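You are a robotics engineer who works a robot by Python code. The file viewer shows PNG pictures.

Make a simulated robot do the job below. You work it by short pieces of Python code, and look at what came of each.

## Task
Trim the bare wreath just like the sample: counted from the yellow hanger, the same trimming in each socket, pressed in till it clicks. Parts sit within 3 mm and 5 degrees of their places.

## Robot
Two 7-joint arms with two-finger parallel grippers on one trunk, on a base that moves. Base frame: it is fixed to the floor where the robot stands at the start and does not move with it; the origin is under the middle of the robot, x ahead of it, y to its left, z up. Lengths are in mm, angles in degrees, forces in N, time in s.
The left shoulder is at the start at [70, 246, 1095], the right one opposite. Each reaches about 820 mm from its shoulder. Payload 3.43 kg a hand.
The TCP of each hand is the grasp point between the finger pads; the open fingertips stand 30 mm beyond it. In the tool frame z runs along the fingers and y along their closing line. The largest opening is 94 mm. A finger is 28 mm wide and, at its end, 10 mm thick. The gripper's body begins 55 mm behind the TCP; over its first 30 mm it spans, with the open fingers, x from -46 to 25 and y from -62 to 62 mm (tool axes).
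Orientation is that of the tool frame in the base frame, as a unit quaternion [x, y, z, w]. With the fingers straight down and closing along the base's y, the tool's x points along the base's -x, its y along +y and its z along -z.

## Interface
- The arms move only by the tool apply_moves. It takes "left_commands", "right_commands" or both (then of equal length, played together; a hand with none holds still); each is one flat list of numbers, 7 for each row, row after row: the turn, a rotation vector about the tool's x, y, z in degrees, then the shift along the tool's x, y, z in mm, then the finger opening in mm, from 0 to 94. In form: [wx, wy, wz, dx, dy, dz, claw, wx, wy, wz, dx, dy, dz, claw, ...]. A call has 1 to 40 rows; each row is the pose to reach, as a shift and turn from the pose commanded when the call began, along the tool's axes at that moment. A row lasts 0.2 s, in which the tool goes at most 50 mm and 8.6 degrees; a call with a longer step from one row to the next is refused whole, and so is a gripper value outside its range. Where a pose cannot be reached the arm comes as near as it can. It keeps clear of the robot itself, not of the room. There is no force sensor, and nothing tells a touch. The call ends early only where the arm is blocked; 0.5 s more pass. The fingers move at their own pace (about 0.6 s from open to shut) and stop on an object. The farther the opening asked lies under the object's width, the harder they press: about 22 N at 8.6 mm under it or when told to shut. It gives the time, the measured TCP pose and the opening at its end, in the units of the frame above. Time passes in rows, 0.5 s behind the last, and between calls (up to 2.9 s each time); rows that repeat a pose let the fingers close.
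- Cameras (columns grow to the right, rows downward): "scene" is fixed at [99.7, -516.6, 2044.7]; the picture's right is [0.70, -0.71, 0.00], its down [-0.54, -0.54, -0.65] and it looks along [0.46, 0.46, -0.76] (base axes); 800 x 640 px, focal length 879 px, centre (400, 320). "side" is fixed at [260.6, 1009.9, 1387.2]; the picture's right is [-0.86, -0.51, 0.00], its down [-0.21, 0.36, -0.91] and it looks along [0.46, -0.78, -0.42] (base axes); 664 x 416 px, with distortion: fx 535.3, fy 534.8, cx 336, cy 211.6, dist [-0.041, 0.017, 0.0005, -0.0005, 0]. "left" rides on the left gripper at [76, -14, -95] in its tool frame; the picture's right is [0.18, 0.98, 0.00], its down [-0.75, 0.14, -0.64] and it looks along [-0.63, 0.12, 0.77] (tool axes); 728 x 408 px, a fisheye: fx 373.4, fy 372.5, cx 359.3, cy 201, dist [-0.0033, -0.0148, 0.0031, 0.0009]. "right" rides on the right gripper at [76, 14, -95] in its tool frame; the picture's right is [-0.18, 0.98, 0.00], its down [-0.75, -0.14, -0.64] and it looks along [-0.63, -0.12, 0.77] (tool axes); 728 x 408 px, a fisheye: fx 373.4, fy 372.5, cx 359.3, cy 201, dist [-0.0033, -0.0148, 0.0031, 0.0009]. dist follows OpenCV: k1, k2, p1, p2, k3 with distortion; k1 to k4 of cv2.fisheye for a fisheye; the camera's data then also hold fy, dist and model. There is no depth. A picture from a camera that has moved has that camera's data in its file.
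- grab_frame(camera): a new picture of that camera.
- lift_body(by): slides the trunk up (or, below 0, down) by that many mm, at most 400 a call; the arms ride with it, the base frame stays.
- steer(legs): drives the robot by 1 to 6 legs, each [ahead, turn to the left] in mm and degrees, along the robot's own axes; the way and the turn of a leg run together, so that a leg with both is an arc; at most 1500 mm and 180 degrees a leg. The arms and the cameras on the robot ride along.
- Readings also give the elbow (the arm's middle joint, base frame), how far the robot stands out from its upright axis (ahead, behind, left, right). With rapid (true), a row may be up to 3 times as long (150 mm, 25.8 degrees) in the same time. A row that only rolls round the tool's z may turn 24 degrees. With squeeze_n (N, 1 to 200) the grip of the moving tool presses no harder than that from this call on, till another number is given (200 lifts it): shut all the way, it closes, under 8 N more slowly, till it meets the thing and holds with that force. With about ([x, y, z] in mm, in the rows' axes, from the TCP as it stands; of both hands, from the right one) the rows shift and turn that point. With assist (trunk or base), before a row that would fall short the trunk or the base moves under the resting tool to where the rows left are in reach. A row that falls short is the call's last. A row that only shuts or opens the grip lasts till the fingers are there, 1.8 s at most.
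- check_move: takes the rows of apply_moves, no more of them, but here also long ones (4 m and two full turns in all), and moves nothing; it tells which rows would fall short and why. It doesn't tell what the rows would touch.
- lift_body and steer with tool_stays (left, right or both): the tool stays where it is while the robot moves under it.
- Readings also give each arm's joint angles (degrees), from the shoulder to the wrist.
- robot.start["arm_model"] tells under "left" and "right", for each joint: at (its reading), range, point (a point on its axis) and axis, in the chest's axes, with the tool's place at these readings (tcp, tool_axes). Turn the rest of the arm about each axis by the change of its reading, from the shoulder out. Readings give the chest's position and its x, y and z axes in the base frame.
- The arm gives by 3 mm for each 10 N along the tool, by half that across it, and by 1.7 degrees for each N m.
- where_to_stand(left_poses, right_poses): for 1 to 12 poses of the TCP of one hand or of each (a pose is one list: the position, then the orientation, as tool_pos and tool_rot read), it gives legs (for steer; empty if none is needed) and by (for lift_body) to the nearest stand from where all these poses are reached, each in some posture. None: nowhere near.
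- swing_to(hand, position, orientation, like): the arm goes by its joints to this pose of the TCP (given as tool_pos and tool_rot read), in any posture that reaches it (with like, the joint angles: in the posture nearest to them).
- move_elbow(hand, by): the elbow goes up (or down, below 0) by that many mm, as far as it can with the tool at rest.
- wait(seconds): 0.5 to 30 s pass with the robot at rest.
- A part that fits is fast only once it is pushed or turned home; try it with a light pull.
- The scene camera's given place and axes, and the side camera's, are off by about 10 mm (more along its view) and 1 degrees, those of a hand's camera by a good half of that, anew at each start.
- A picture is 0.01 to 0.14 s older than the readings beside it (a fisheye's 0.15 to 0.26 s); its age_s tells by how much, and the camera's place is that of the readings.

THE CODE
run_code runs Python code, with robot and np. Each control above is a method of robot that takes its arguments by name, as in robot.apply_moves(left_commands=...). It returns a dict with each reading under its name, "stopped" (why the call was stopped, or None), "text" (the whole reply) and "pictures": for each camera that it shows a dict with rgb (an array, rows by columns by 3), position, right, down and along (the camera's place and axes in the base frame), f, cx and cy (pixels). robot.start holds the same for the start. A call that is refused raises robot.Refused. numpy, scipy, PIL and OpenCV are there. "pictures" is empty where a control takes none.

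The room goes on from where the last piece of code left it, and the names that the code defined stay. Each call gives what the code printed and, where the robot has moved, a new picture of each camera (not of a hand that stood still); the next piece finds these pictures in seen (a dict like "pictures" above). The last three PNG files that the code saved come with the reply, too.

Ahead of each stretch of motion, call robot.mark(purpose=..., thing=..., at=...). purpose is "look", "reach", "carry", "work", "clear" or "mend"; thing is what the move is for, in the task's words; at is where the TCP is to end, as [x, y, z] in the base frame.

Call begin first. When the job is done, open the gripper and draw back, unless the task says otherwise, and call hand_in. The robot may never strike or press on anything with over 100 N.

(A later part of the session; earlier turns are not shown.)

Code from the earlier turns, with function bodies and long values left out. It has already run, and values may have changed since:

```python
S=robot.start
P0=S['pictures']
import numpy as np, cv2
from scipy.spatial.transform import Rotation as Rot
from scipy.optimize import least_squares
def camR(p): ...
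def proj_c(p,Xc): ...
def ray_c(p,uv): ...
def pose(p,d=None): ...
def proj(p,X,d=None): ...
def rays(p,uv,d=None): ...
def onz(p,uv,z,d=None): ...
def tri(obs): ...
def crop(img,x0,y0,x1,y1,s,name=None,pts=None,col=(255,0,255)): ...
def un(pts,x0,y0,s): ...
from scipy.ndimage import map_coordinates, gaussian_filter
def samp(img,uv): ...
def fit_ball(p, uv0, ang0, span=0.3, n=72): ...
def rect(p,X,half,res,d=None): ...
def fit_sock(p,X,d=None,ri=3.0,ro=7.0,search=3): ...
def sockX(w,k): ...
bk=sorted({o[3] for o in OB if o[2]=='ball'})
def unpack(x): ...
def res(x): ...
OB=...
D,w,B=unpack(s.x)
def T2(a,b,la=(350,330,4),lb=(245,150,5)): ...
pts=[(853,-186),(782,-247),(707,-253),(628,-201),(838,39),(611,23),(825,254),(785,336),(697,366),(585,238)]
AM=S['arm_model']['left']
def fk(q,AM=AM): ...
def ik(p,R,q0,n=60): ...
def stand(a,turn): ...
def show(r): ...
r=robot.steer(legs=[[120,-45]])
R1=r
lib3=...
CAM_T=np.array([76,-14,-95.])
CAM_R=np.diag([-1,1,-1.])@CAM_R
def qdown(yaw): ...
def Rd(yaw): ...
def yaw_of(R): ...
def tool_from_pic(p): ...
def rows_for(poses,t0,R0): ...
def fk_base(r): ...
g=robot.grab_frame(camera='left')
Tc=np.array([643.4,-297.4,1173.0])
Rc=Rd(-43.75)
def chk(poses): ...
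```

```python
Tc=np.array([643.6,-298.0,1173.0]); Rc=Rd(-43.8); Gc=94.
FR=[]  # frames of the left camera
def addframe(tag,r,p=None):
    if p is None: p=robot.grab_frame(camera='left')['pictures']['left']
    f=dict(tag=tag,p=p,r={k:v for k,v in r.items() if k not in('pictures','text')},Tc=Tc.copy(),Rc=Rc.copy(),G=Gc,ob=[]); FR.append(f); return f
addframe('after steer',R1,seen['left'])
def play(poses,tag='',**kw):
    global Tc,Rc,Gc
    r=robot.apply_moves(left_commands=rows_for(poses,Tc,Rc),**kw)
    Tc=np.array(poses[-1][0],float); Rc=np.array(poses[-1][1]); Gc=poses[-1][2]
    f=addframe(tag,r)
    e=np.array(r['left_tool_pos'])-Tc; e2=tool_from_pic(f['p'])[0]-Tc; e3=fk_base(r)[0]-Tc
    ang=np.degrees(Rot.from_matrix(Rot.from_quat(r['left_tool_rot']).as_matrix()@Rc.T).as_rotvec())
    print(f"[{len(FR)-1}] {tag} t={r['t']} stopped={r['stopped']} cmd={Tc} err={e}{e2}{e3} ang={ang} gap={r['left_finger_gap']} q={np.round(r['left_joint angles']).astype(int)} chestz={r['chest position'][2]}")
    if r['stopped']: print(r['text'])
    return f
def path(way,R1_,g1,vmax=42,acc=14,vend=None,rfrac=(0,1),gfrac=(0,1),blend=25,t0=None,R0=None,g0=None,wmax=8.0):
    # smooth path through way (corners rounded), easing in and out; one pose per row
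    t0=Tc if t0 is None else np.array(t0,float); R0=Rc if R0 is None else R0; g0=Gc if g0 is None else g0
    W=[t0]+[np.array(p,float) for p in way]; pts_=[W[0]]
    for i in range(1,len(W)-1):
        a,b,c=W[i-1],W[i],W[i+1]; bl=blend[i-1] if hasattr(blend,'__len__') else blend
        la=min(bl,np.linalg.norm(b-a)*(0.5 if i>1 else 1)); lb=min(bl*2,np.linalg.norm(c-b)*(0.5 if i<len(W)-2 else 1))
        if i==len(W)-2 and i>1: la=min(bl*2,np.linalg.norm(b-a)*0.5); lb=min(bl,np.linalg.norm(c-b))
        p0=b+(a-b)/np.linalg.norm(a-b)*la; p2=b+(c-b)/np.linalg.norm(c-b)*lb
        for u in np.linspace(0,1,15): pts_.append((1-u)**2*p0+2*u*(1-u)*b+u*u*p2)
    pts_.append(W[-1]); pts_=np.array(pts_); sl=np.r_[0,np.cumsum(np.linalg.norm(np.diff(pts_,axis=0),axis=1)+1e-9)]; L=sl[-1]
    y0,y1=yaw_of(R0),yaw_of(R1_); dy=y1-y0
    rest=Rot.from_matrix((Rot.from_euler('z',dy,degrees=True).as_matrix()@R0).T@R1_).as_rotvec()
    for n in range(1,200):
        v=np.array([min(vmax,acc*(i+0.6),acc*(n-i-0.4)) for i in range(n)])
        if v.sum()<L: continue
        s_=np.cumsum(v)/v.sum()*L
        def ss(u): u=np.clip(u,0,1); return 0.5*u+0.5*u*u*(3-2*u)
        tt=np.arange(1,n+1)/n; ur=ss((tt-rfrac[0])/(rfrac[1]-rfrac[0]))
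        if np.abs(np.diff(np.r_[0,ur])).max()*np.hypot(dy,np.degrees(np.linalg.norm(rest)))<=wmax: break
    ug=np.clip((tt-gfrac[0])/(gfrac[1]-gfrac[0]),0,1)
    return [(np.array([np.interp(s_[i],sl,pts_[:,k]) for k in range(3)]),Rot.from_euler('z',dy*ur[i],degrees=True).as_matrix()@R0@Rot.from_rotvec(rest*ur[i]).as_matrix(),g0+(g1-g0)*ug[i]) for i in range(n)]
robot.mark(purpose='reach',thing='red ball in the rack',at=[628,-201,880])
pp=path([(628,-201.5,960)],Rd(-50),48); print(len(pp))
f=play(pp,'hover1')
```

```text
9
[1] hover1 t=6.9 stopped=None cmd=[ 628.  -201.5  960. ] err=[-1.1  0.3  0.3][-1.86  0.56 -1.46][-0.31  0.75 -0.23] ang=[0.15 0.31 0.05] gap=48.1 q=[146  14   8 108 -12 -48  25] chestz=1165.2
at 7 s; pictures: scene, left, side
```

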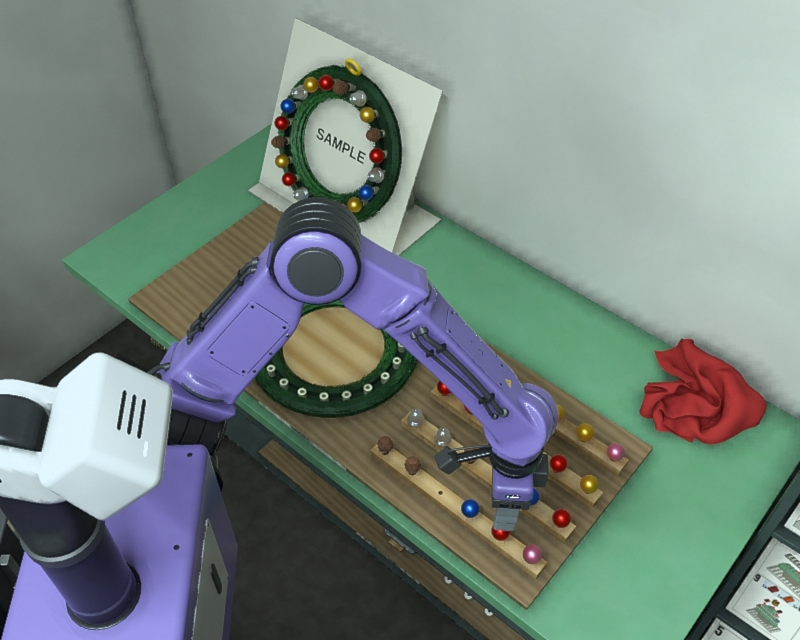

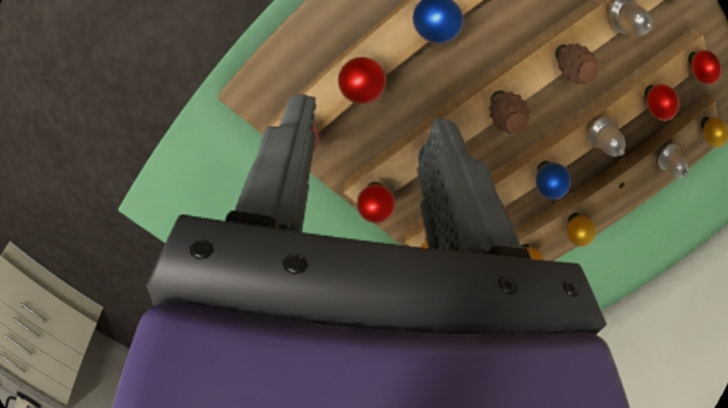

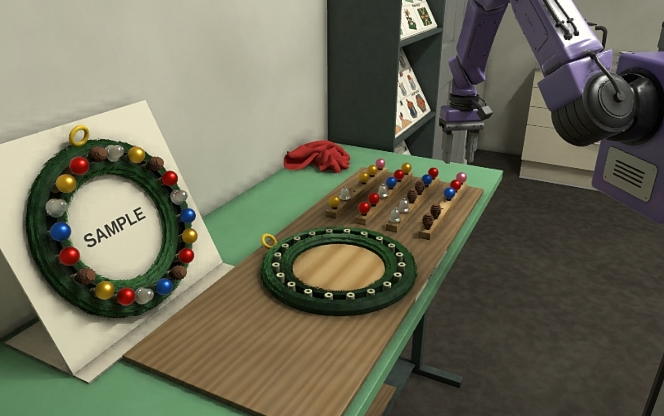

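```python
def he(d):  # camera pose in tool frame
    return CAM_R@Rot.from_rotvec(np.radians(d[3:6])).as_matrix(), CAM_T+CAM_R@np.array(d[:3])
PL=P0['left']
def proj_tool(X,d):
    R,t=he(d); return proj_c(PL,(np.atleast_2d(X)-t)@R)
def fingerpts(g):
    return np.array([(x,s*(g/2+o),30) for s in(-1,1) for x in(14,-14) for o in(0,10)]+[(x,s*g/2,z) for s in(-1,1) for x in(14,-14) for z in(20,10,0,-10,-20,-30)])
def bright(img,gam=0.7): return (255*(img/255.)**gam).astype(np.uint8)
crop(bright(FR[1]['p']['rgb']),230,80,530,260,4.5,'a.png',proj_tool(fingerpts(48.1),np.zeros(6)))
crop(bright(FR[0]['p']['rgb']),140,70,300,240,7,'b.png',proj_tool(fingerpts(94.2),np.zeros(6)))
crop(bright(FR[0]['p']['rgb']),440,110,600,280,7,'c.png',proj_tool(fingerpts(94.2),np.zeros(6)))
```

```text
at 7 s; pictures: a.png, b.png, c.png
```

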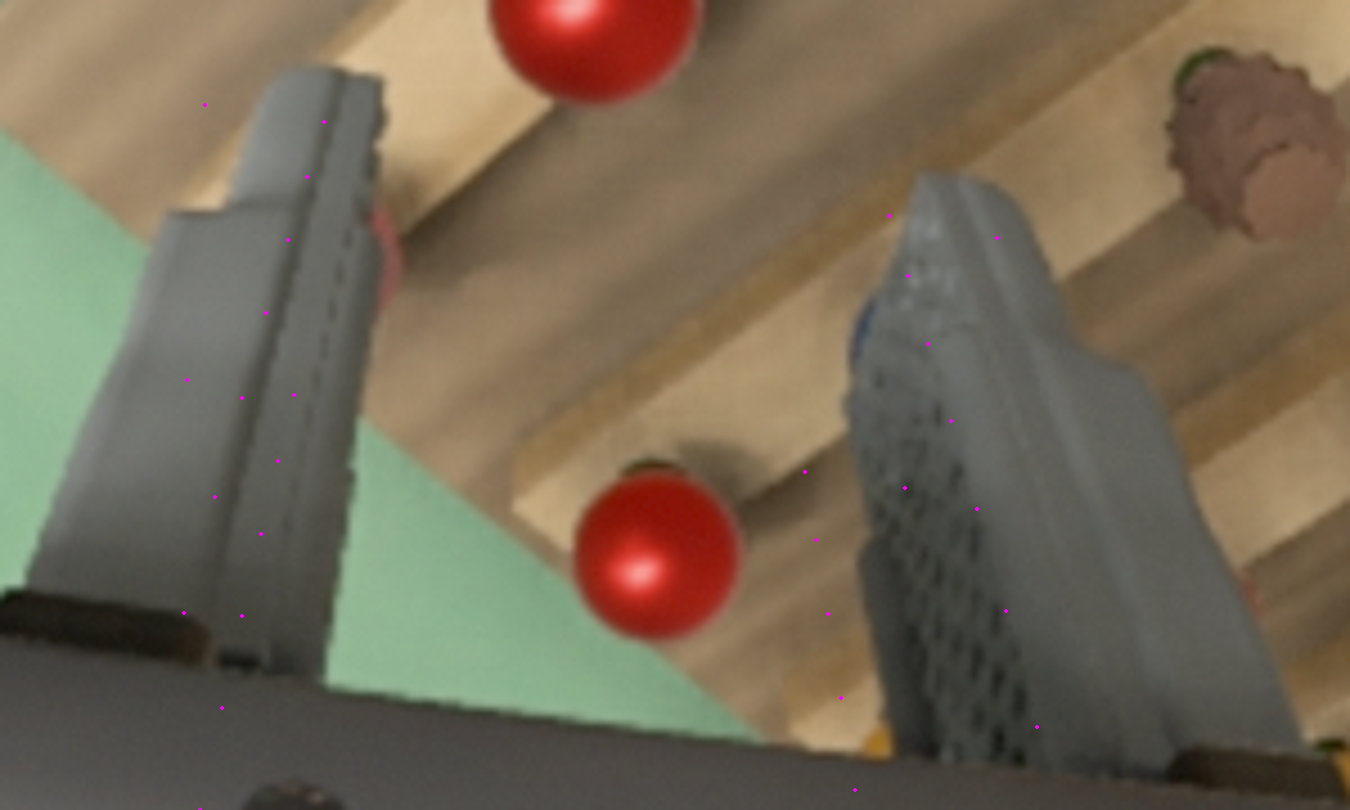

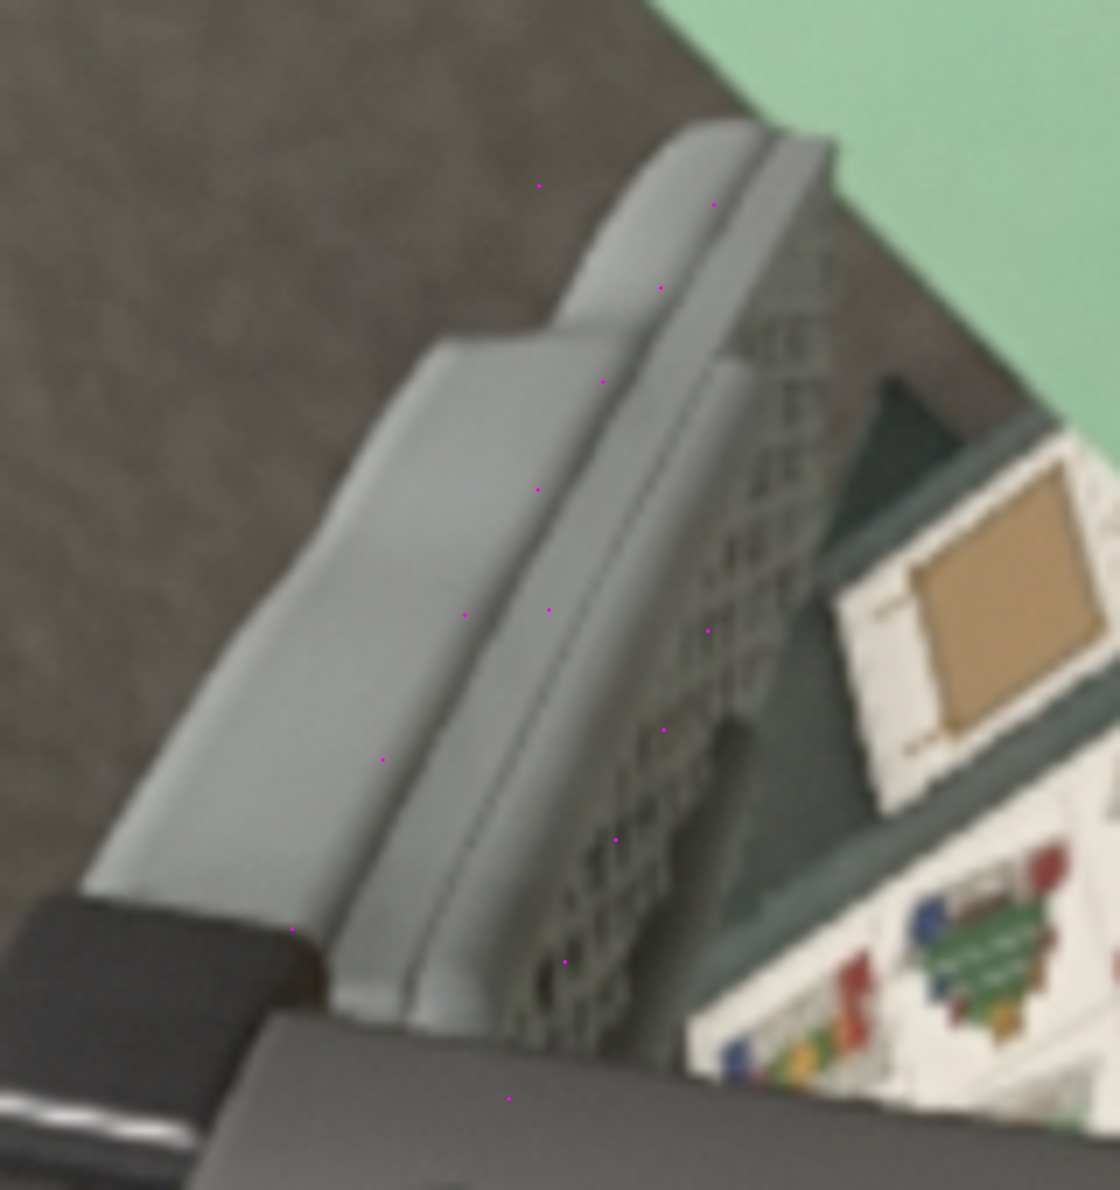

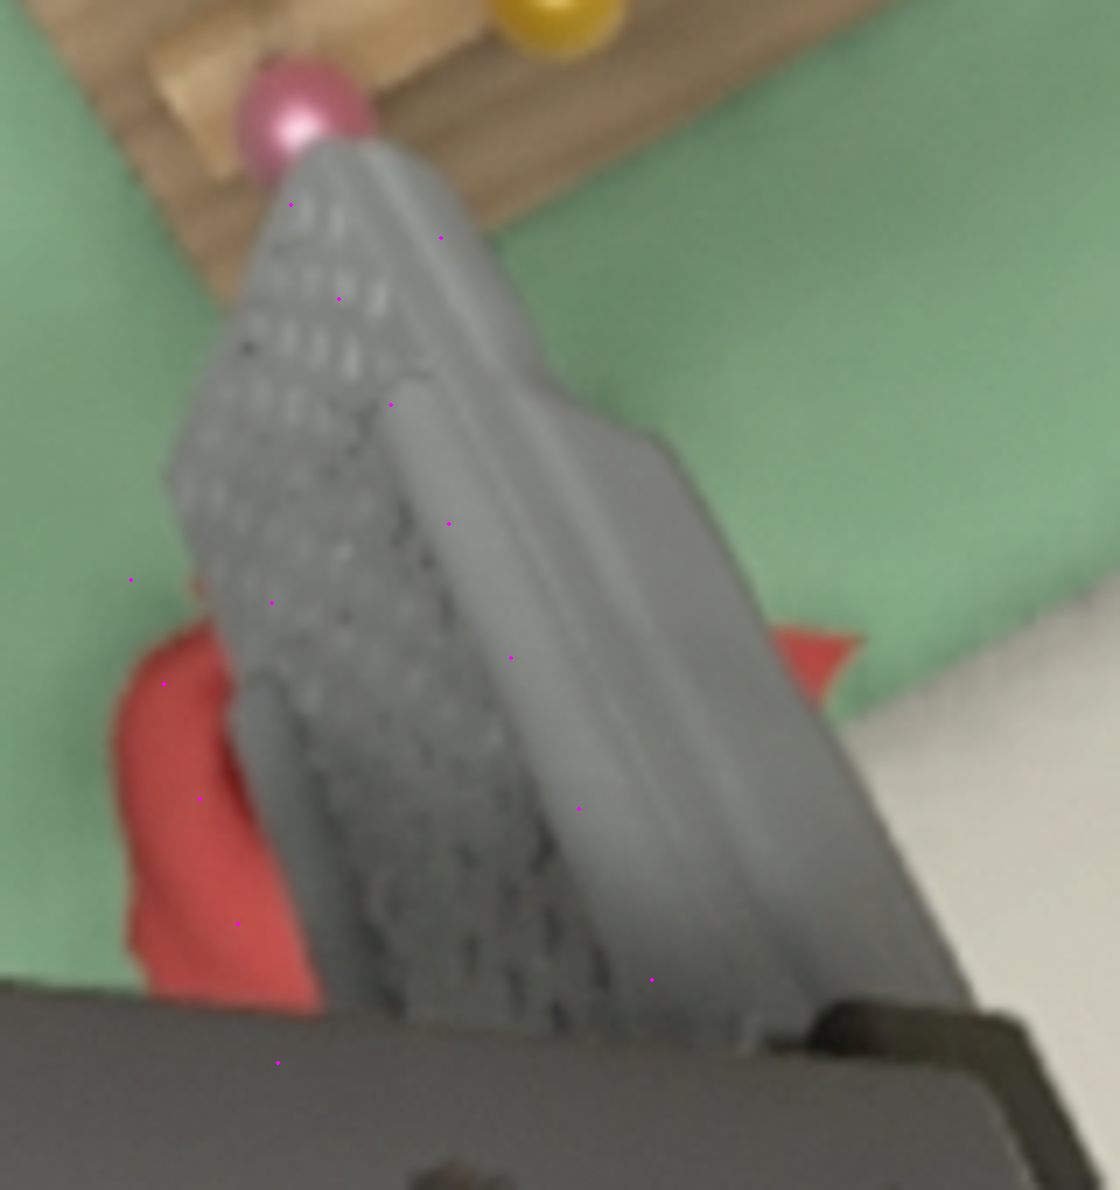

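```python
from scipy.sparse import lil_matrix
TIP=[(94.2,-1,1,un([(834,142)],140,70,7)[0]),(94.2,1,1,un([(318,142)],440,110,7)[0]),(94.2,1,-1,un([(168,478)],440,110,7)[0]),
     (48.1,-1,1,un([(382,77)],230,80,4.5)[0]),(48.1,1,1,un([(920,174)],230,80,4.5)[0]),(48.1,1,-1,un([(846,400)],230,80,4.5)[0])]
KIND={}
for i,row in enumerate(['cone cone - blue red pink','bell bell cone cone blue red','red red bell blue red gold','gold bell - gold gold pink']):
    for j,k in enumerate(row.split()): KIND[(i,j)]=k
SEQ='cone bell gold cone red bell blue gold red cone blue bell red gold cone red blue bell gold red'.split()
BALLS=('red','blue','gold','pink')
INRACK={k for k,v in KIND.items() if v!='-'}; PLACED={}
def meas_pose(f):
    r=f['r']; a=(np.array(r['left_tool_pos']),Rot.from_quat(r['left_tool_rot']).as_matrix()); b=tool_from_pic(f['p']); c=fk_base(r)
    return (a[0]+b[0]+0.5*c[0])/2.5, Rot.from_matrix([a[1],b[1],c[1]]).mean().as_matrix()
F0=dict(tag='start',p=P0['left'],r={k:v for k,v in S.items() if k not in('pictures','text')},ob=[(o[2],o[3],o[4],None) for o in OB if o[1]=='left'],loose=3)
M=dict(scene=D['scene'].copy(),side=D['side'].copy(),right=D['right'].copy(),he=D['left'].copy(),w=w.copy(),grid=np.array([612.1,22.9,4.0,75.3,56.3]),z=np.array([859.9,842.2,13.0]),tip=np.array([14,30,0.]),off=np.zeros(2*len(bk)))
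def holeX(k,M=None):
    M=M or globals()['M']; g=M['grid']; a=np.radians(g[2]); i,j=k
    return np.array([g[0]+i*g[3]*np.cos(a)+j*g[4]*np.sin(a),g[1]+i*g[3]*np.sin(a)-j*g[4]*np.cos(a),M['z'][1]])
def featX(kind,k,M=None):
    M=M or globals()['M']
    if kind=='sock': return sockX(M['w'],k)
    X=holeX(k,M)
    if kind=='ball': i=bk.index(k); X=np.r_[X[:2]+M['off'][2*i:2*i+2],M['z'][0]]
    return X
def toolpose(f,d=None):
    if 'm' not in f: f['m']=meas_pose(f)
    d=f.get('d',np.zeros(6)) if d is None else d
    return f['m'][0]+d[:3],Rot.from_rotvec(np.radians(d[3:])).as_matrix()@f['m'][1]
def campic(f,d=None,hd=None):
    t,R=toolpose(f,d); Rh,th=he(M['he'] if hd is None else hd); Rw=R@Rh
    p=dict(f['p']); p.update(position=t+R@th,right=Rw[:,0],down=Rw[:,1],along=Rw[:,2]); return p
def frame_res(f,d,Mx):
    t,R=toolpose(f,d); Rh,th=he(Mx['he']); Rw=R@Rh; tw=t+R@th; r=[]
    if f['ob']:
        X=np.array([featX(o[0],o[1],Mx) for o in f['ob']]); Xc=(X-tw)@Rw
        r=list(((proj_c(PL,Xc)-np.array([o[2] for o in f['ob']]))/0.15).ravel())
        r+=[(np.arcsin(Mx['z'][2]/np.linalg.norm(xc))-o[3])*373/0.2 for o,xc in zip(f['ob'],Xc) if o[3] is not None]
    return r+list(d/(np.array([.65,.65,.65,.08,.08,.08])*f.get('loose',1)))
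FIX=[o for o in OB if o[1]!='left']
FIX+=[(P0['scene'],'scene','hole',(3,2),un([(704,283)],350,330,4)[0]),(P0['scene'],'scene','hole',(0,2),un([(361,651)],350,330,4)[0]),(P0['side'],'side','hole',(3,2),un([(554,263)],320,175,16)[0])]
F0['ob'].append(('hole',(0,2),un([(558,150)],0,20,5)[0],None))
def glob_res(Mx):
    r=[]
    for c in('scene','side','right'):
        o=[a for a in FIX if a[1]==c]; X=np.array([featX(a[2],a[3],Mx) for a in o])
        sg_=np.array([0.5 if (c=='side' and a[2]=='ball') else 0.15 for a in o])[:,None]
        r+=list(((proj(P0[c],X,Mx[c])-np.array([a[4] for a in o]))/sg_).ravel())
        r+=list(Mx[c]/(np.array([8,8,12,.8,.8,.8]) if c!='right' else np.array([5,5,7,.5,.5,.5])))
    r+=list(Mx['he']/np.array([5,5,7,.5,.5,.5]))+list(Mx['off']/0.15)+list((Mx['tip']-[14,30,0])/[1,.7,.7])+[(Mx['z'][2]-13)/1]
    X=np.array([(sx*Mx['tip'][0],s*(g/2+Mx['tip'][2]),Mx['tip'][1]) for g,s,sx,uv in TIP])
    r+=list(((proj_tool(X,Mx['he'])-np.array([a[3] for a in TIP]))/0.6).ravel())
    return r
def BA(frames,verbose=True):
    global M
    keys=list(M); sizes=[len(M[k]) for k in keys]; ng=sum(sizes)
    def unp(x): return dict(zip(keys,np.split(x[:ng],np.cumsum(sizes)[:-1])))
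    def fun(x):
        Mx=unp(x); r=glob_res(Mx)
        for i,f in enumerate(frames): r+=frame_res(f,x[ng+6*i:ng+6*i+6],Mx)
        return np.array(r)
    x0=np.r_[np.concatenate([M[k] for k in keys]),np.concatenate([f.get('d',np.zeros(6)) for f in frames])]
    lens=[len(glob_res(M))]+[len(frame_res(f,np.zeros(6),M)) for f in frames]; ed=np.r_[0,np.cumsum(lens)]
    def jac(x):
        r0=fun(x); J=np.zeros((len(r0),len(x))); h=1e-4
        for k in range(ng): y=x.copy(); y[k]+=h; J[:,k]=(fun(y)-r0)/h
        for k in range(6):
            y=x.copy(); y[ng+k::6]+=h; dr=(fun(y)-r0)/h
            for i in range(len(frames)): J[ed[i+1]:ed[i+2],ng+6*i+k]=dr[ed[i+1]:ed[i+2]]
        return J
    s=least_squares(fun,x0,jac,loss='soft_l1',f_scale=1.5,x_scale='jac',max_nfev=30)
    M={k:v.copy() for k,v in unp(s.x).items()}; sg=unp(np.sqrt(np.diag(np.linalg.inv(s.jac.T@s.jac))))
    for i,f in enumerate(frames): f['d']=s.x[ng+6*i:ng+6*i+6].copy()
    if verbose:
        for k in('he','w','grid','z','tip'): print(k,M[k],'+-',sg[k])
        r=fun(s.x); print('tipres',r[ed[1]-2*len(TIP):ed[1]]*0.6,'off max',abs(M['off']).max())
        for i,f in enumerate(frames):
            n=len(f['ob']); print(' ',f['tag'],n,'rms',round(np.sqrt(np.mean(r[ed[i+1]:ed[i+1]+2*n]**2))*0.15,2) if n else None,'d',f['d'],'tool-cmd',(toolpose(f)[0]-f['Tc']) if 'Tc' in f else '')
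def body_mask(g):
    # pixels hidden by the gripper at opening g
    m=np.zeros((408,728),np.uint8)
    cv2.fillPoly(m,[np.array([(100,408),(140,300),(145,270),(178,210),(360,235),(585,258),(612,325),(645,408)],np.int32)],1)
    for s in(-1,1):
        for (z0,z1,th) in((30.5,10,11),(13,-60,18)):
            P=np.array([(x,s*(g/2+o),z) for x in np.linspace(-15,15,4) for o in(-0.5,th) for z in np.linspace(z0,z1,5)])
            cv2.fillConvexPoly(m,cv2.convexHull(proj_tool(P,M['he']).round().astype(np.int32)),1)
        P=np.array([(x,s*(g/2+o),z) for x in(-18,18) for o in(2,24) for z in(-38,-60)]); cv2.fillConvexPoly(m,cv2.convexHull(proj_tool(P,M['he']).round().astype(np.int32)),1)
    yy,xx=np.mgrid[:408,:728]; m[np.hypot(xx-364,yy-204)>385]=1; m[:1]=1; m[:,:1]=1; m[:,-1:]=1
    return m
def detect_balls(f,verbose=True):
    p=campic(f); dm=cv2.distanceTransform(1-body_mask(f['r']['left_finger_gap']),cv2.DIST_L2,5); out=[]
    for k in bk:
        if k not in INRACK: continue
        X=featX('ball',k); uv=proj(p,X)[0]; dist=np.linalg.norm(X-p['position']); rp=13/dist*373
        if not(0<=uv[0]<727 and 0<=uv[1]<407) or dm[int(uv[1]),int(uv[0])]<rp*1.05: continue
        u2,a,rm,inl=fit_ball(p,uv,13/dist,span=0.45); u2,a,rm,inl=fit_ball(p,u2,13/dist,span=0.2)
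        ok=inl>0.7 and abs(np.sin(a)*dist-13)<1
        if verbose: print('  ball',k,u2-uv,round(np.sin(a)*dist,2),round(inl,2),ok)
        if ok: out.append(('ball',k,u2,a))
    return out
BA([F0],False)
for f in FR: f['ob']=detect_balls(f)
BA([F0]+FR)
```

```text
ball (1, 5) [-1.33 -1.26] 13.12 1.0 True
  ball (2, 3) [-1.15 -1.13] 13.17 1.0 True
  ball (2, 4) [-1.21 -1.18] 13.12 1.0 True
  ball (2, 5) [-0.95 -1.11] 13.44 1.0 True
  ball (3, 0) [-1.12 -0.67] 13.5 0.94 True
  ball (3, 3) [-0.76 -0.84] 13.8 0.82 True
  ball (3, 4) [-0.69 -0.6 ] 13.66 0.9 True
  ball (0, 4) [-2.27 -1.77] 13.47 0.92 True
  ball (1, 5) [-1.97 -1.31] 13.32 0.89 True
  ball (2, 0) [-1.2  -2.13] 13.31 1.0 True
  ball (2, 1) [-0.81 -1.05] 13.94 0.81 True
  ball (2, 3) [-0.53 -1.14] 13.84 0.72 True
  ball (3, 3) [-0.82 -1.22] 13.52 0.99 True
he [-5.61  6.42 -8.84 -0.1   0.41  0.01] +- [0.4  0.61 1.56 0.11 0.14 0.11]
w [703.69 241.47 853.54 120.02   3.83] +- [1.45 1.45 1.95 0.39 0.14]
grid [610.73  20.06   3.82  74.99  56.02] +- [1.02 0.88 0.14 0.25 0.18]
z [862.9  845.44  13.41] +- [1.92 1.97 0.08]
tip [13.17 30.02  0.63] +- [0.22 0.69 0.35]
tipres [-0.51 -0.25 -0.73 -0.61  0.4  -0.55  0.51  0.56  0.48  0.14 -0.32  0.76] off max 0.18132731996218507
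  start 29 rms 0.09 d [-0.91 -0.26  0.43  0.13 -0.11 -0.06] tool-cmd 
  after steer 7 rms 0.13 d [ 0.26 -0.07  0.02  0.01  0.04  0.03] tool-cmd [ 0.11 -0.01 -0.12]
  hover1 6 rms 0.22 d [-0.12  0.1   0.01  0.01 -0.04 -0.03] tool-cmd [-1.36  0.6  -0.5 ]
at 7 s; pictures: none, as the robot has not moved
```

```python
Xb=featX('ball',(0,4)); print(Xb)
t,R=toolpose(FR[-1]); print('ball in tool',R.T@(Xb-t), 'rot err',np.degrees(Rot.from_matrix(R@Rc.T).as_rotvec()))
err=t-Tc
f=play(path([Xb+[0,0,20]-err],Rc,40,vmax=30,acc=10),'at ball')
f['ob']=detect_balls(f); BA([F0]+FR)
t,R=toolpose(f); print('ball in tool',R.T@(featX('ball',(0,4))-t))
crop(bright(f['p']['rgb']),260,70,500,260,5,'a.png',proj(campic(f),[featX('ball',(0,4)),featX('hole',(0,4))]))
```

```text
[ 625.62 -203.54  862.9 ]
ball in tool [-1.69 -2.5  96.59] rot err [ 0.15  0.11 -0.06]
[2] at ball t=8.7 stopped=None cmd=[ 626.98 -204.14  883.4 ] err=[-0.78 -0.36  0.8 ][-0.83 -1.16 -1.14][0.18 0.02 0.69] ang=[ 0.06 -0.15 -0.05] gap=39.7 q=[135  11   8 106 -16 -37  23] chestz=1165.2
  ball (0, 3) [-0.95  3.55] 13.63 1.0 True
  ball (0, 4) [-0.49  3.14] 13.39 0.61 False
  ball (3, 3) [-0.57  1.12] 13.63 1.0 True
he [-5.65  6.24 -9.09 -0.17  0.42  0.02] +- [0.36 0.59 1.55 0.09 0.13 0.11]
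w [703.59 240.7  854.26 119.89   3.85] +- [1.39 1.31 1.79 0.35 0.14]
grid [610.82  19.48   3.84  74.91  55.96] +- [0.96 0.8  0.14 0.22 0.16]
z [863.62 846.17  13.48] +- [1.76 1.8  0.07]
tip [13.21 30.02  0.68] +- [0.22 0.69 0.36]
tipres [-0.48 -0.21 -0.75 -0.65  0.34 -0.56  0.49  0.57  0.54  0.14 -0.3   0.78] off max 0.1935902946623152
  start 29 rms 0.09 d [-0.6  -0.95  0.57  0.1  -0.05 -0.03] tool-cmd 
  after steer 7 rms 0.14 d [ 0.27 -0.16  0.04 -0.    0.05  0.05] tool-cmd [ 0.13 -0.1  -0.1 ]
  hover1 6 rms 0.22 d [ 0.16 -0.26  0.27  0.01 -0.02 -0.01] tool-cmd [-1.09  0.24 -0.25]
  at ball 2 rms 0.02 d [-0.34  0.61 -0.3   0.   -0.03 -0.04] tool-cmd [-0.95  0.01 -0.3 ]
ball in tool [ 0.43 -0.06 19.49]
at 9 s; pictures: scene, left, side, a.png
```

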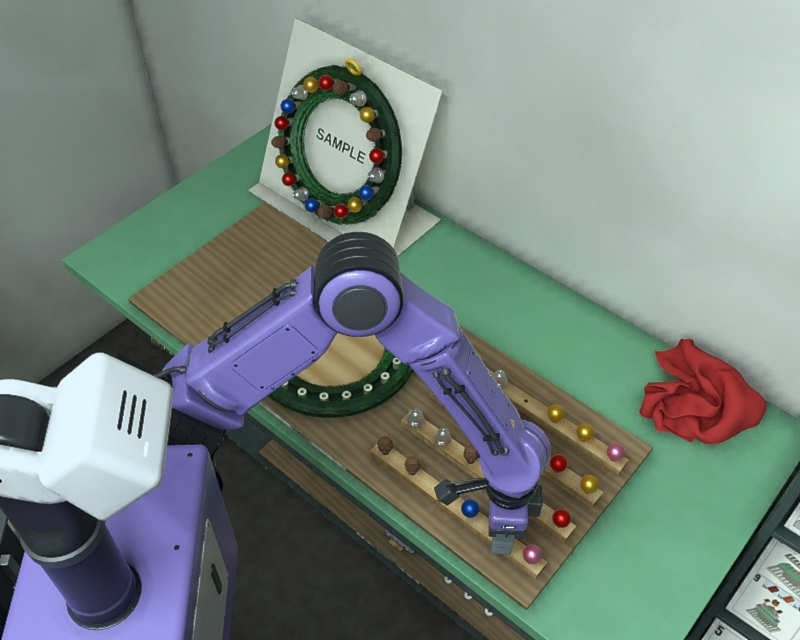

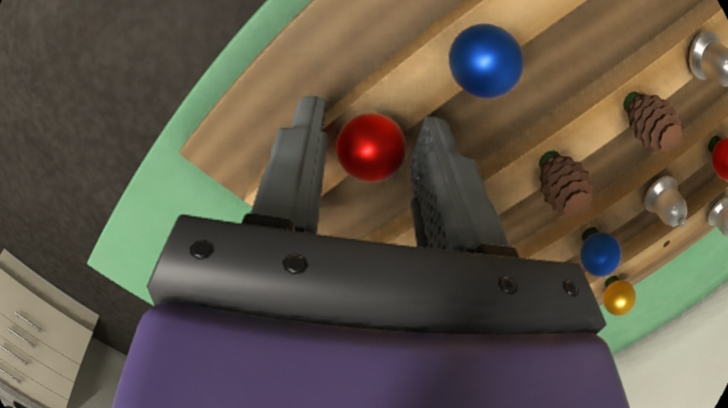

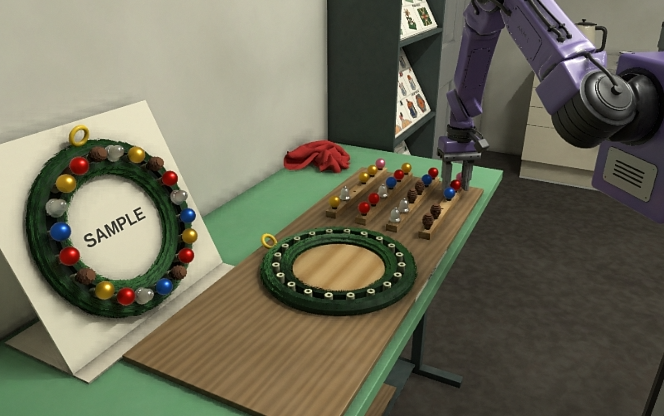

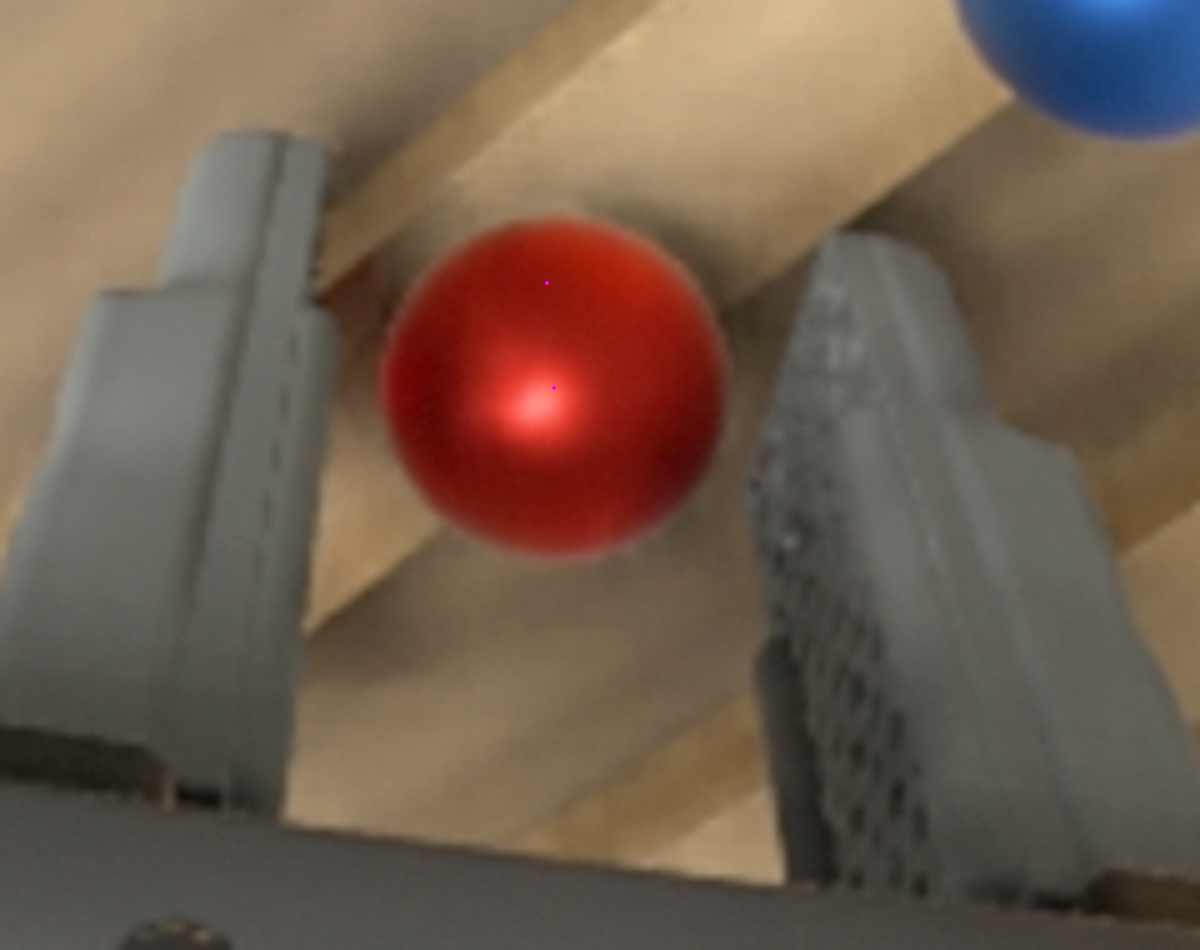

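```python
def chroma(img,kind):
    I=img.astype(float); s=I.sum(2)+25
    if kind=='red': return (I[...,0]-I[...,1])/s*300
    if kind=='blue': return (I[...,2]-I[...,0])/s*300
    if kind=='gold': return (I[...,0]+I[...,1]-2*I[...,2])/s*250
    return (I[...,0]+I[...,2]-2*I[...,1])/s*300
def fit_ball2(p,kind,uv0,ang0,mask=None,spanpx=5,n=90,freer=True):
    C=chroma(p['rgb'],kind); c=ray_c(p,uv0)[0]; ang=ang0
    for it in range(3):
        e1=np.cross(c,[0,1,0.]); e1/=np.linalg.norm(e1); e2=np.cross(c,e1)
        ph=np.linspace(0,2*np.pi,n,endpoint=False); sp=(spanpx if it==0 else 3)/p['f']
        rr=ang+np.linspace(-sp,sp,41); U=np.cos(ph)[:,None]*e1+np.sin(ph)[:,None]*e2
        uv=proj_c(p,(np.cos(rr)[None,:,None]*c+np.sin(rr)[None,:,None]*U[:,None,:]).reshape(-1,3))
        I=map_coordinates(C,[uv[:,1],uv[:,0]],order=1,mode='nearest').reshape(n,41); ok=np.ones(n,bool)
        if mask is not None: ok=map_coordinates(mask,[uv[:,1],uv[:,0]],order=0,mode='constant',cval=1).reshape(n,41)[:,10:31].max(1)==0
        if ok.sum()<n*0.4: return uv0,ang0,0,0
        I=gaussian_filter(I,(0,0.8/((rr[1]-rr[0])*p['f'])),mode='nearest'); G=-np.gradient(I,axis=1)
        k=G[:,2:-2].argmax(1)+2; ii=np.arange(n); a,b,cc=G[ii,k-1],G[ii,k],G[ii,k+1]
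        r=rr[k]+np.clip(0.5*(a-cc)/np.minimum(a-2*b+cc,-1e-6),-1,1)*(rr[1]-rr[0]); w_=np.sqrt(np.clip(b/np.percentile(b[ok],60),0,1))*ok
        E=np.cos(r)[:,None]*c+np.sin(r)[:,None]*U
        def fn(x):
            d=c+x[0]*e1+x[1]*e2; d/=np.linalg.norm(d); return np.r_[(np.arccos(np.clip(E@d,-1,1))-x[2])*p['f']*w_,(x[2]-ang0)*p['f']*(0.05 if freer else 5)]
        s=least_squares(fn,[0,0,ang],loss='cauchy',f_scale=0.3,x_scale=1e-3)
        c=c+s.x[0]*e1+s.x[1]*e2; c/=np.linalg.norm(c); ang=s.x[2]; res_=fn(s.x)[:n][ok]
    return proj_c(p,c)[0],ang,ok.mean(),np.mean(abs(res_)<0.5)
def detect_balls(f,verbose=True,spanpx=6):
    p=campic(f); m=body_mask(f['r']['left_finger_gap']); out=[]
    for k in bk:
        if k not in f.setdefault('inrack',set(INRACK)): continue
        X=featX('ball',k); uv=proj(p,X)[0]; dist=np.linalg.norm(X-p['position'])
        if not(0<=uv[0]<727 and 0<=uv[1]<407) or m[int(uv[1]),int(uv[0])]: continue
        u2,a,cov,inl=fit_ball2(p,KIND[k],uv,np.arcsin(M['z'][2]/dist),m,spanpx)
        ok=inl>0.7 and cov>0.65 and abs(np.sin(a)*dist-M['z'][2])<0.8
        if verbose: print('  ball',k,KIND[k],u2-uv,round(np.sin(a)*dist,2),round(cov,2),round(inl,2),ok)
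        if ok: out.append(('ball',k,u2,a))
    return out
F0['ob']=[o for o in F0['ob'] if o[0]!='ball']+detect_balls(F0)
for f in FR: print(f['tag']); f['ob']=detect_balls(f)
BA([F0]+FR)
t,R=toolpose(FR[-1]); print('ball in tool',R.T@(featX('ball',(0,4))-t))
```

```text
ball (0, 3) blue [-0.2   0.49] 12.47 1.0 0.88 False
  ball (0, 4) red [-0.15  0.31] 12.31 1.0 1.0 False
  ball (0, 5) pink [0.06 0.18] 12.98 0.83 0.77 True
  ball (1, 4) blue [-0.19  0.34] 12.31 1.0 0.86 False
  ball (1, 5) red [-0.    0.26] 12.11 1.0 1.0 False
  ball (2, 3) blue [-0.11  0.28] 12.37 1.0 0.84 False
  ball (2, 4) red [-0.11  0.23] 12.21 1.0 1.0 False
  ball (2, 5) gold [-0.21  0.2 ] 12.71 1.0 0.84 True
  ball (3, 4) gold [-0.27  0.08] 12.84 1.0 0.83 True
  ball (3, 5) pink [0.09 0.07] 13.01 1.0 0.86 True
after steer
  ball (1, 4) blue [0.19 0.46] 12.32 0.8 1.0 False
  ball (1, 5) red [0.19 0.2 ] 12.13 1.0 1.0 False
  ball (2, 1) red [-0.21 -0.29] 12.35 0.54 1.0 False
  ball (2, 3) blue [0.15 0.21] 12.28 1.0 1.0 False
  ball (2, 4) red [0.04 0.06] 12.17 1.0 1.0 False
  ball (2, 5) gold [ 0.02 -0.01] 12.58 1.0 1.0 False
  ball (3, 0) gold [-0.29 -0.4 ] 12.46 1.0 0.87 False
  ball (3, 3) gold [-0.3  -0.21] 12.58 1.0 0.9 False
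  ball (3, 4) gold [-0.31 -0.33] 12.55 1.0 0.92 False
hover1
  ball (0, 3) blue [0.58 0.36] 13.02 0.77 1.0 True
  ball (0, 4) red [0.29 0.13] 12.89 1.0 1.0 True
  ball (1, 5) red [ 0.36 -0.1 ] 12.67 1.0 1.0 False
  ball (2, 0) red [0.   0.13] 12.71 1.0 0.99 True
  ball (2, 1) red [-0.07 -0.45] 12.68 1.0 1.0 True
  ball (2, 3) blue [0.61 0.28] 12.94 1.0 0.76 True
  ball (3, 0) gold [ 0.18 -0.23] 13.07 0.81 0.82 True
  ball (3, 3) gold [ 0.11 -0.2 ] 13.03 1.0 0.87 True
at ball
  ball (0, 3) blue [0.46 0.62] 13.24 1.0 0.98 True
  ball (0, 4) red [0.29 0.08] 13.08 1.0 0.96 True
  ball (2, 3) blue [0.43 0.25] 13.03 0.82 0.95 True
  ball (3, 3) gold [0.25 0.29] 13.05 0.87 0.86 True
he [-5.65  6.23 -8.97 -0.17  0.42  0.02] +- [0.36 0.6  1.58 0.1  0.13 0.12]
w [703.89 241.38 853.78 120.08   3.9 ] +- [1.53 1.64 1.93 0.51 0.15]
grid [611.19  19.85   3.9   75.04  56.09] +- [1.01 0.88 0.15 0.33 0.24]
z [863.15 845.59  13.06] +- [1.89 1.95 0.07]
tip [13.19 30.03  0.66] +- [0.22 0.69 0.36]
tipres [-0.5  -0.22 -0.73 -0.64  0.36 -0.56  0.5   0.57  0.52  0.14 -0.32  0.77] off max 0.20509009014170634
  start 22 rms 0.08 d [-0.72 -0.62  0.66  0.12 -0.07  0.02] tool-cmd 
  after steer 0 rms None d [ 0.  0.  0.  0. -0. -0.] tool-cmd [-0.14  0.06 -0.14]
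  hover1 7 rms 0.11 d [ 0.24 -0.43  0.37  0.04 -0.03 -0.  ] tool-cmd [-1.    0.06 -0.14]
  at ball 4 rms 0.04 d [-0.13  0.56 -0.38 -0.02  0.03 -0.01] tool-cmd [-0.74 -0.04 -0.38]
ball in tool [ 0.16  0.12 19.87]
at 9 s; pictures: none, as the robot has not moved
```

```python
BIAS={'red':1.15,'blue':0.95,'gold':0.8,'pink':0.4}
def ballobs(p,kind,X,m,spanpx=6):
    uv=proj(p,X)[0]; dist=np.linalg.norm(X-p['position'])
    if not(0<=uv[0]<727 and 0<=uv[1]<407) or m[int(uv[1]),int(uv[0])]: return None
    u2,a,cov,inl=fit_ball2(p,kind,uv,np.arcsin(13.5/dist)-BIAS[kind]/373,m,spanpx); a+=BIAS[kind]/373
    ok=inl>0.7 and cov>0.65 and abs(np.sin(a)*dist-13.5)<0.7
    return u2,a,ok,(u2-uv,round(np.sin(a)*dist,2),round(cov,2),round(inl,2),ok)
def detect_balls(f,verbose=True,spanpx=6):
    p=campic(f); m=body_mask(f['r']['left_finger_gap']); out=[]
    for k in bk:
        if k not in f.setdefault('inrack',set(INRACK)): continue
        o=ballobs(p,KIND[k],featX('ball',k),m,spanpx)
        if o is None: continue
        if verbose: print('  ball',k,KIND[k],*o[3])
        if o[2]: out.append(('ball',k,o[0],o[1]))
    return out
M['z'][2]=13.5
F0['ob']=[o for o in F0['ob'] if o[0]!='ball']+detect_balls(F0,False)
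for f in FR: f['ob']=detect_balls(f,False)
BA([F0]+FR)
robot.mark(purpose='reach',thing='red ball in the rack',at=list(Tc.round(1)))
f=play([(Tc,Rc,14)],'closed')
INRACK.discard((0,4))
robot.mark(purpose='carry',thing='red ball',at=list((sockX(M['w'],8)+[0,0,38]).round(1)))
f2=play(path([Tc+[0,0,45]],Rc,14,vmax=20,acc=7),'lifted')
sd1=robot.grab_frame(camera='side')['pictures']['side']
crop(bright(f['p']['rgb']),290,70,460,220,5,'a.png'); crop(bright(f2['p']['rgb']),290,70,460,220,5,'b.png'); crop(bright(sd1['rgb']),425,135,495,205,14,'c.png')
```

```text
he [-5.53  6.37 -9.34 -0.15  0.38 -0.02] +- [0.31 0.58 1.55 0.09 0.11 0.11]
w [703.27 240.19 854.2  119.67   3.89] +- [1.37 1.34 1.75 0.35 0.14]
grid [611.02  19.36   3.89  74.71  55.9 ] +- [0.95 0.82 0.14 0.22 0.16]
z [863.62 845.95  13.63] +- [1.71 1.76 0.05]
tip [13.21 30.02  0.74] +- [0.22 0.69 0.35]
tipres [-0.41 -0.26 -0.8  -0.59  0.3  -0.54  0.44  0.54  0.55  0.18 -0.28  0.77] off max 0.32765071047963307
  start 28 rms 0.09 d [-0.47 -1.45 -0.51  0.17 -0.09 -0.  ] tool-cmd 
  after steer 8 rms 0.08 d [-0.2   0.03  0.38  0.02 -0.04  0.02] tool-cmd [-0.35  0.09  0.24]
  hover1 8 rms 0.1 d [ 0.42 -0.37  0.12  0.03 -0.01  0.  ] tool-cmd [-0.82  0.12 -0.39]
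  at ball 4 rms 0.03 d [-0.13  0.57 -0.36 -0.03  0.06 -0.02] tool-cmd [-0.74 -0.03 -0.36]
[3] closed t=9.3 stopped=None cmd=[ 626.98 -204.14  883.4 ] err=[-0.78 -0.46  0.6 ][-0.82 -1.26 -1.34][ 0.27 -0.26  0.69] ang=[ 0.06 -0.15 -0.05] gap=26.6 q=[135  11   8 106 -16 -37  23] chestz=1165.2
[4] lifted t=10.8 stopped=None cmd=[ 626.98 -204.14  928.4 ] err=[-0.68  0.04 -1.  ][-0.55  0.01 -1.05][ 0.65 -0.15 -0.16] ang=[ 0.06 -0.15 -0.05] gap=26.7 q=[141  12   8 108 -13 -43  24] chestz=1165.2
at 11 s; pictures: scene, left, side, a.png, b.png, c.png
```

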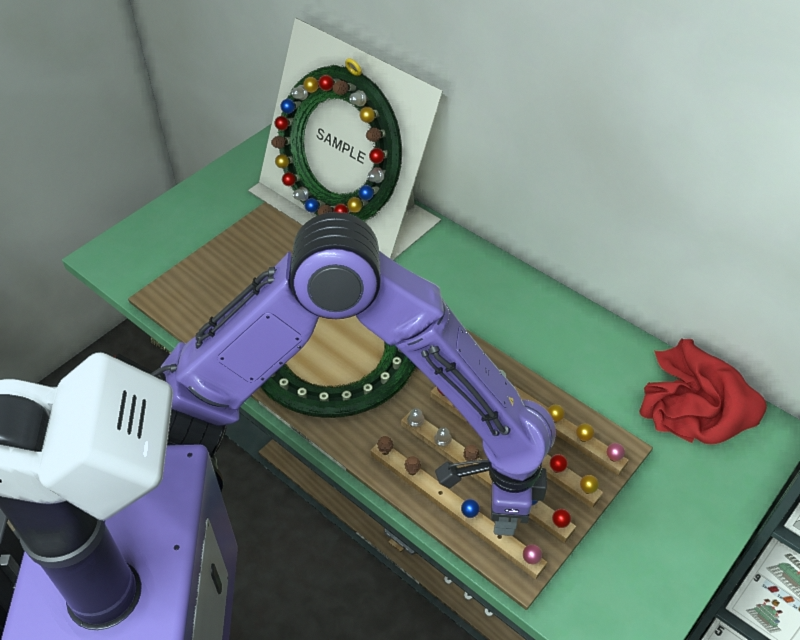

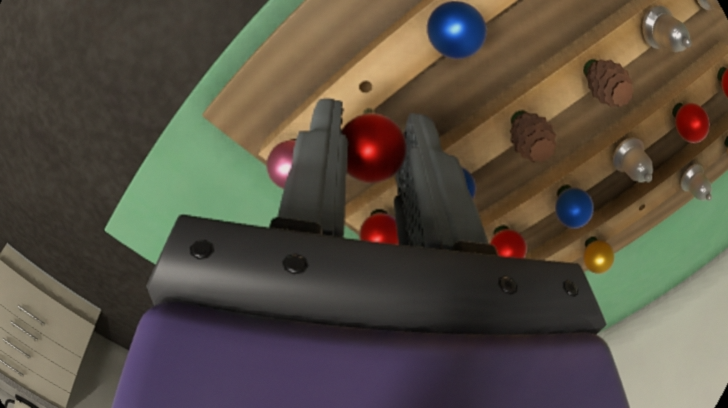

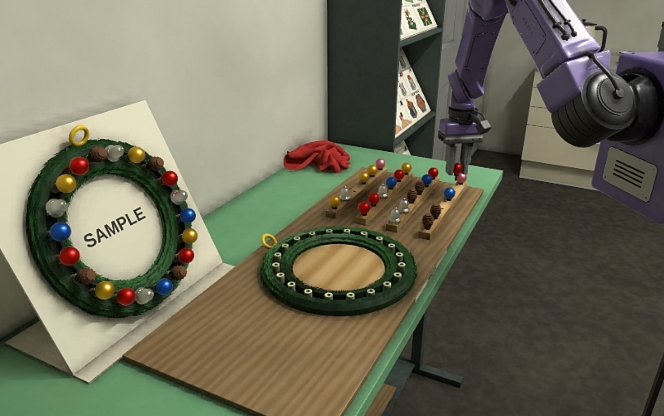

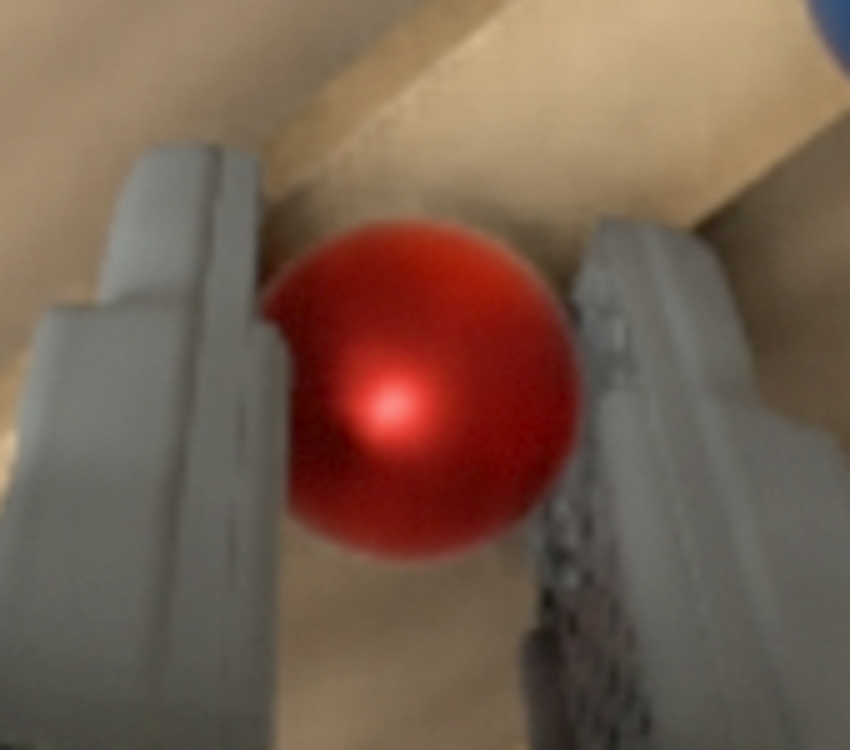

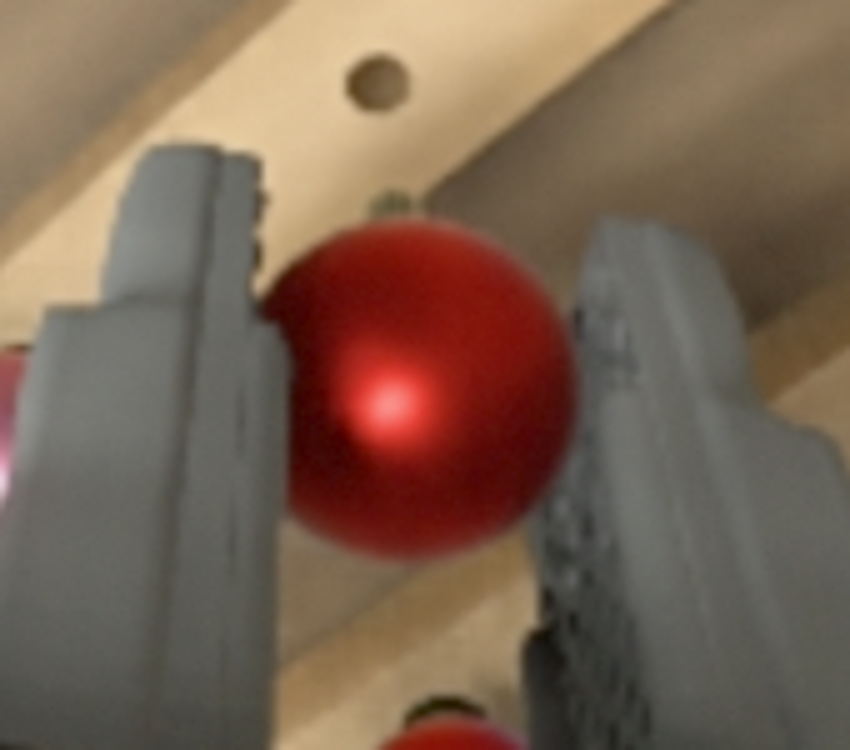

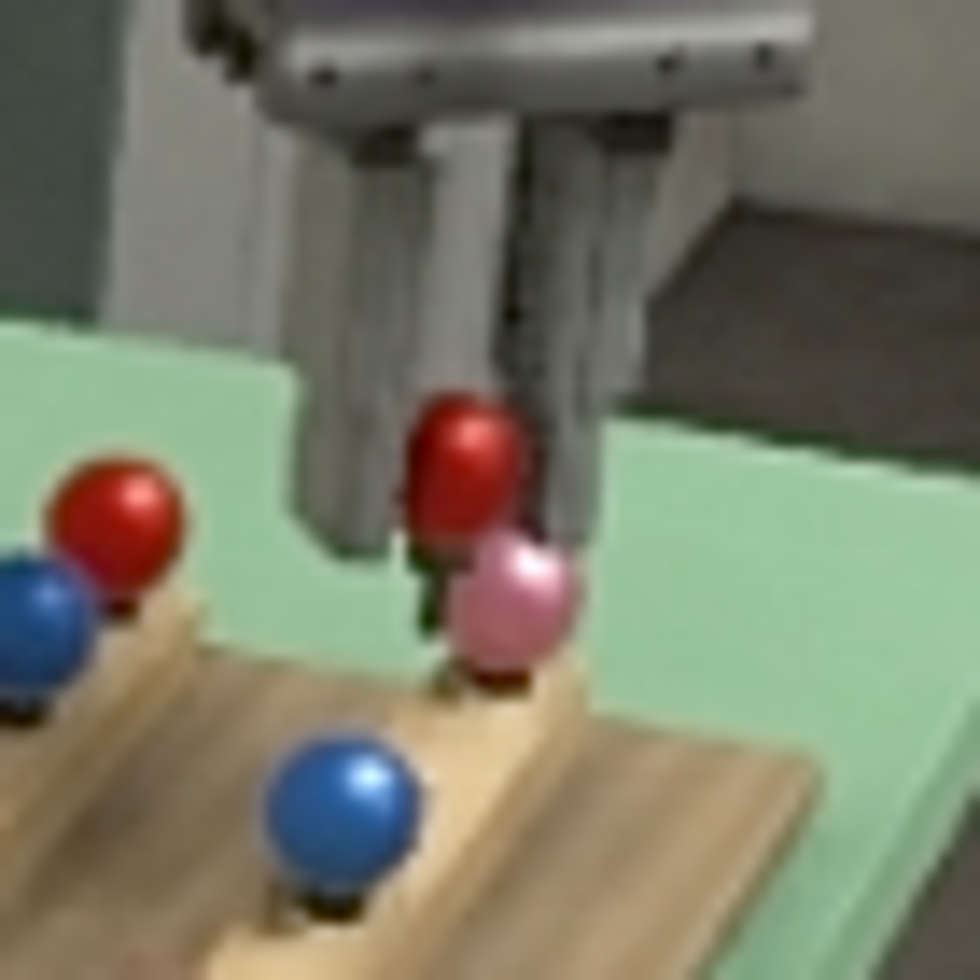

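```python
def circ(c,r,n=24): a=np.linspace(0,2*np.pi,n,endpoint=False); return np.array(c)+r*np.stack([np.cos(a),np.sin(a),0*a],1)
b0=np.array([0.16,0.12,19.9])
for L in(12,14,16): print(L,proj_tool(circ(b0+[0,0,17.6+L],2.5),M['he'])[:,1].min(),proj_tool(b0+[0,0,17.6+L],M['he']))
crop(bright(f2['p']['rgb']),345,75,395,125,16,'a.png',np.r_[proj_tool(circ(b0+[0,0,17.6+14],2.5),M['he']),proj(campic(f2),circ(holeX((0,4)),3))])
Xs=sockX(M['w'],8); print(Xs)
tgt=Xs+[0,0,52+8]-np.array([-0.7,0,-0.4])
pp=path([np.r_[Tc[:2],962],np.r_[tgt[:2],962],tgt],Rc,14); print(len(pp))
f=play(pp,'over 8')
crop(bright(f['p']['rgb']),260,0,520,200,5,'b.png',proj(campic(f),sockX(M['w'],np.arange(20))))
```

```text
12 109.02134124196829 [[368.53 113.81]]
14 107.16083926705514 [[368.42 111.91]]
16 105.3383465055885 [[368.31 110.05]]
[611.46 163.44 854.2 ]
13
[5] over 8 t=13.9 stopped=None cmd=[612.16 163.44 914.6 ] err=[-1.96  1.46  1.3 ][-3.7   1.99 -1.27][-0.78  1.03  1.28] ang=[-0.1   0.05  0.05] gap=26.7 q=[164  21 -56 135  14 -22 -67] chestz=1165.0
at 14 s; pictures: scene, left, side, a.png, b.png
```

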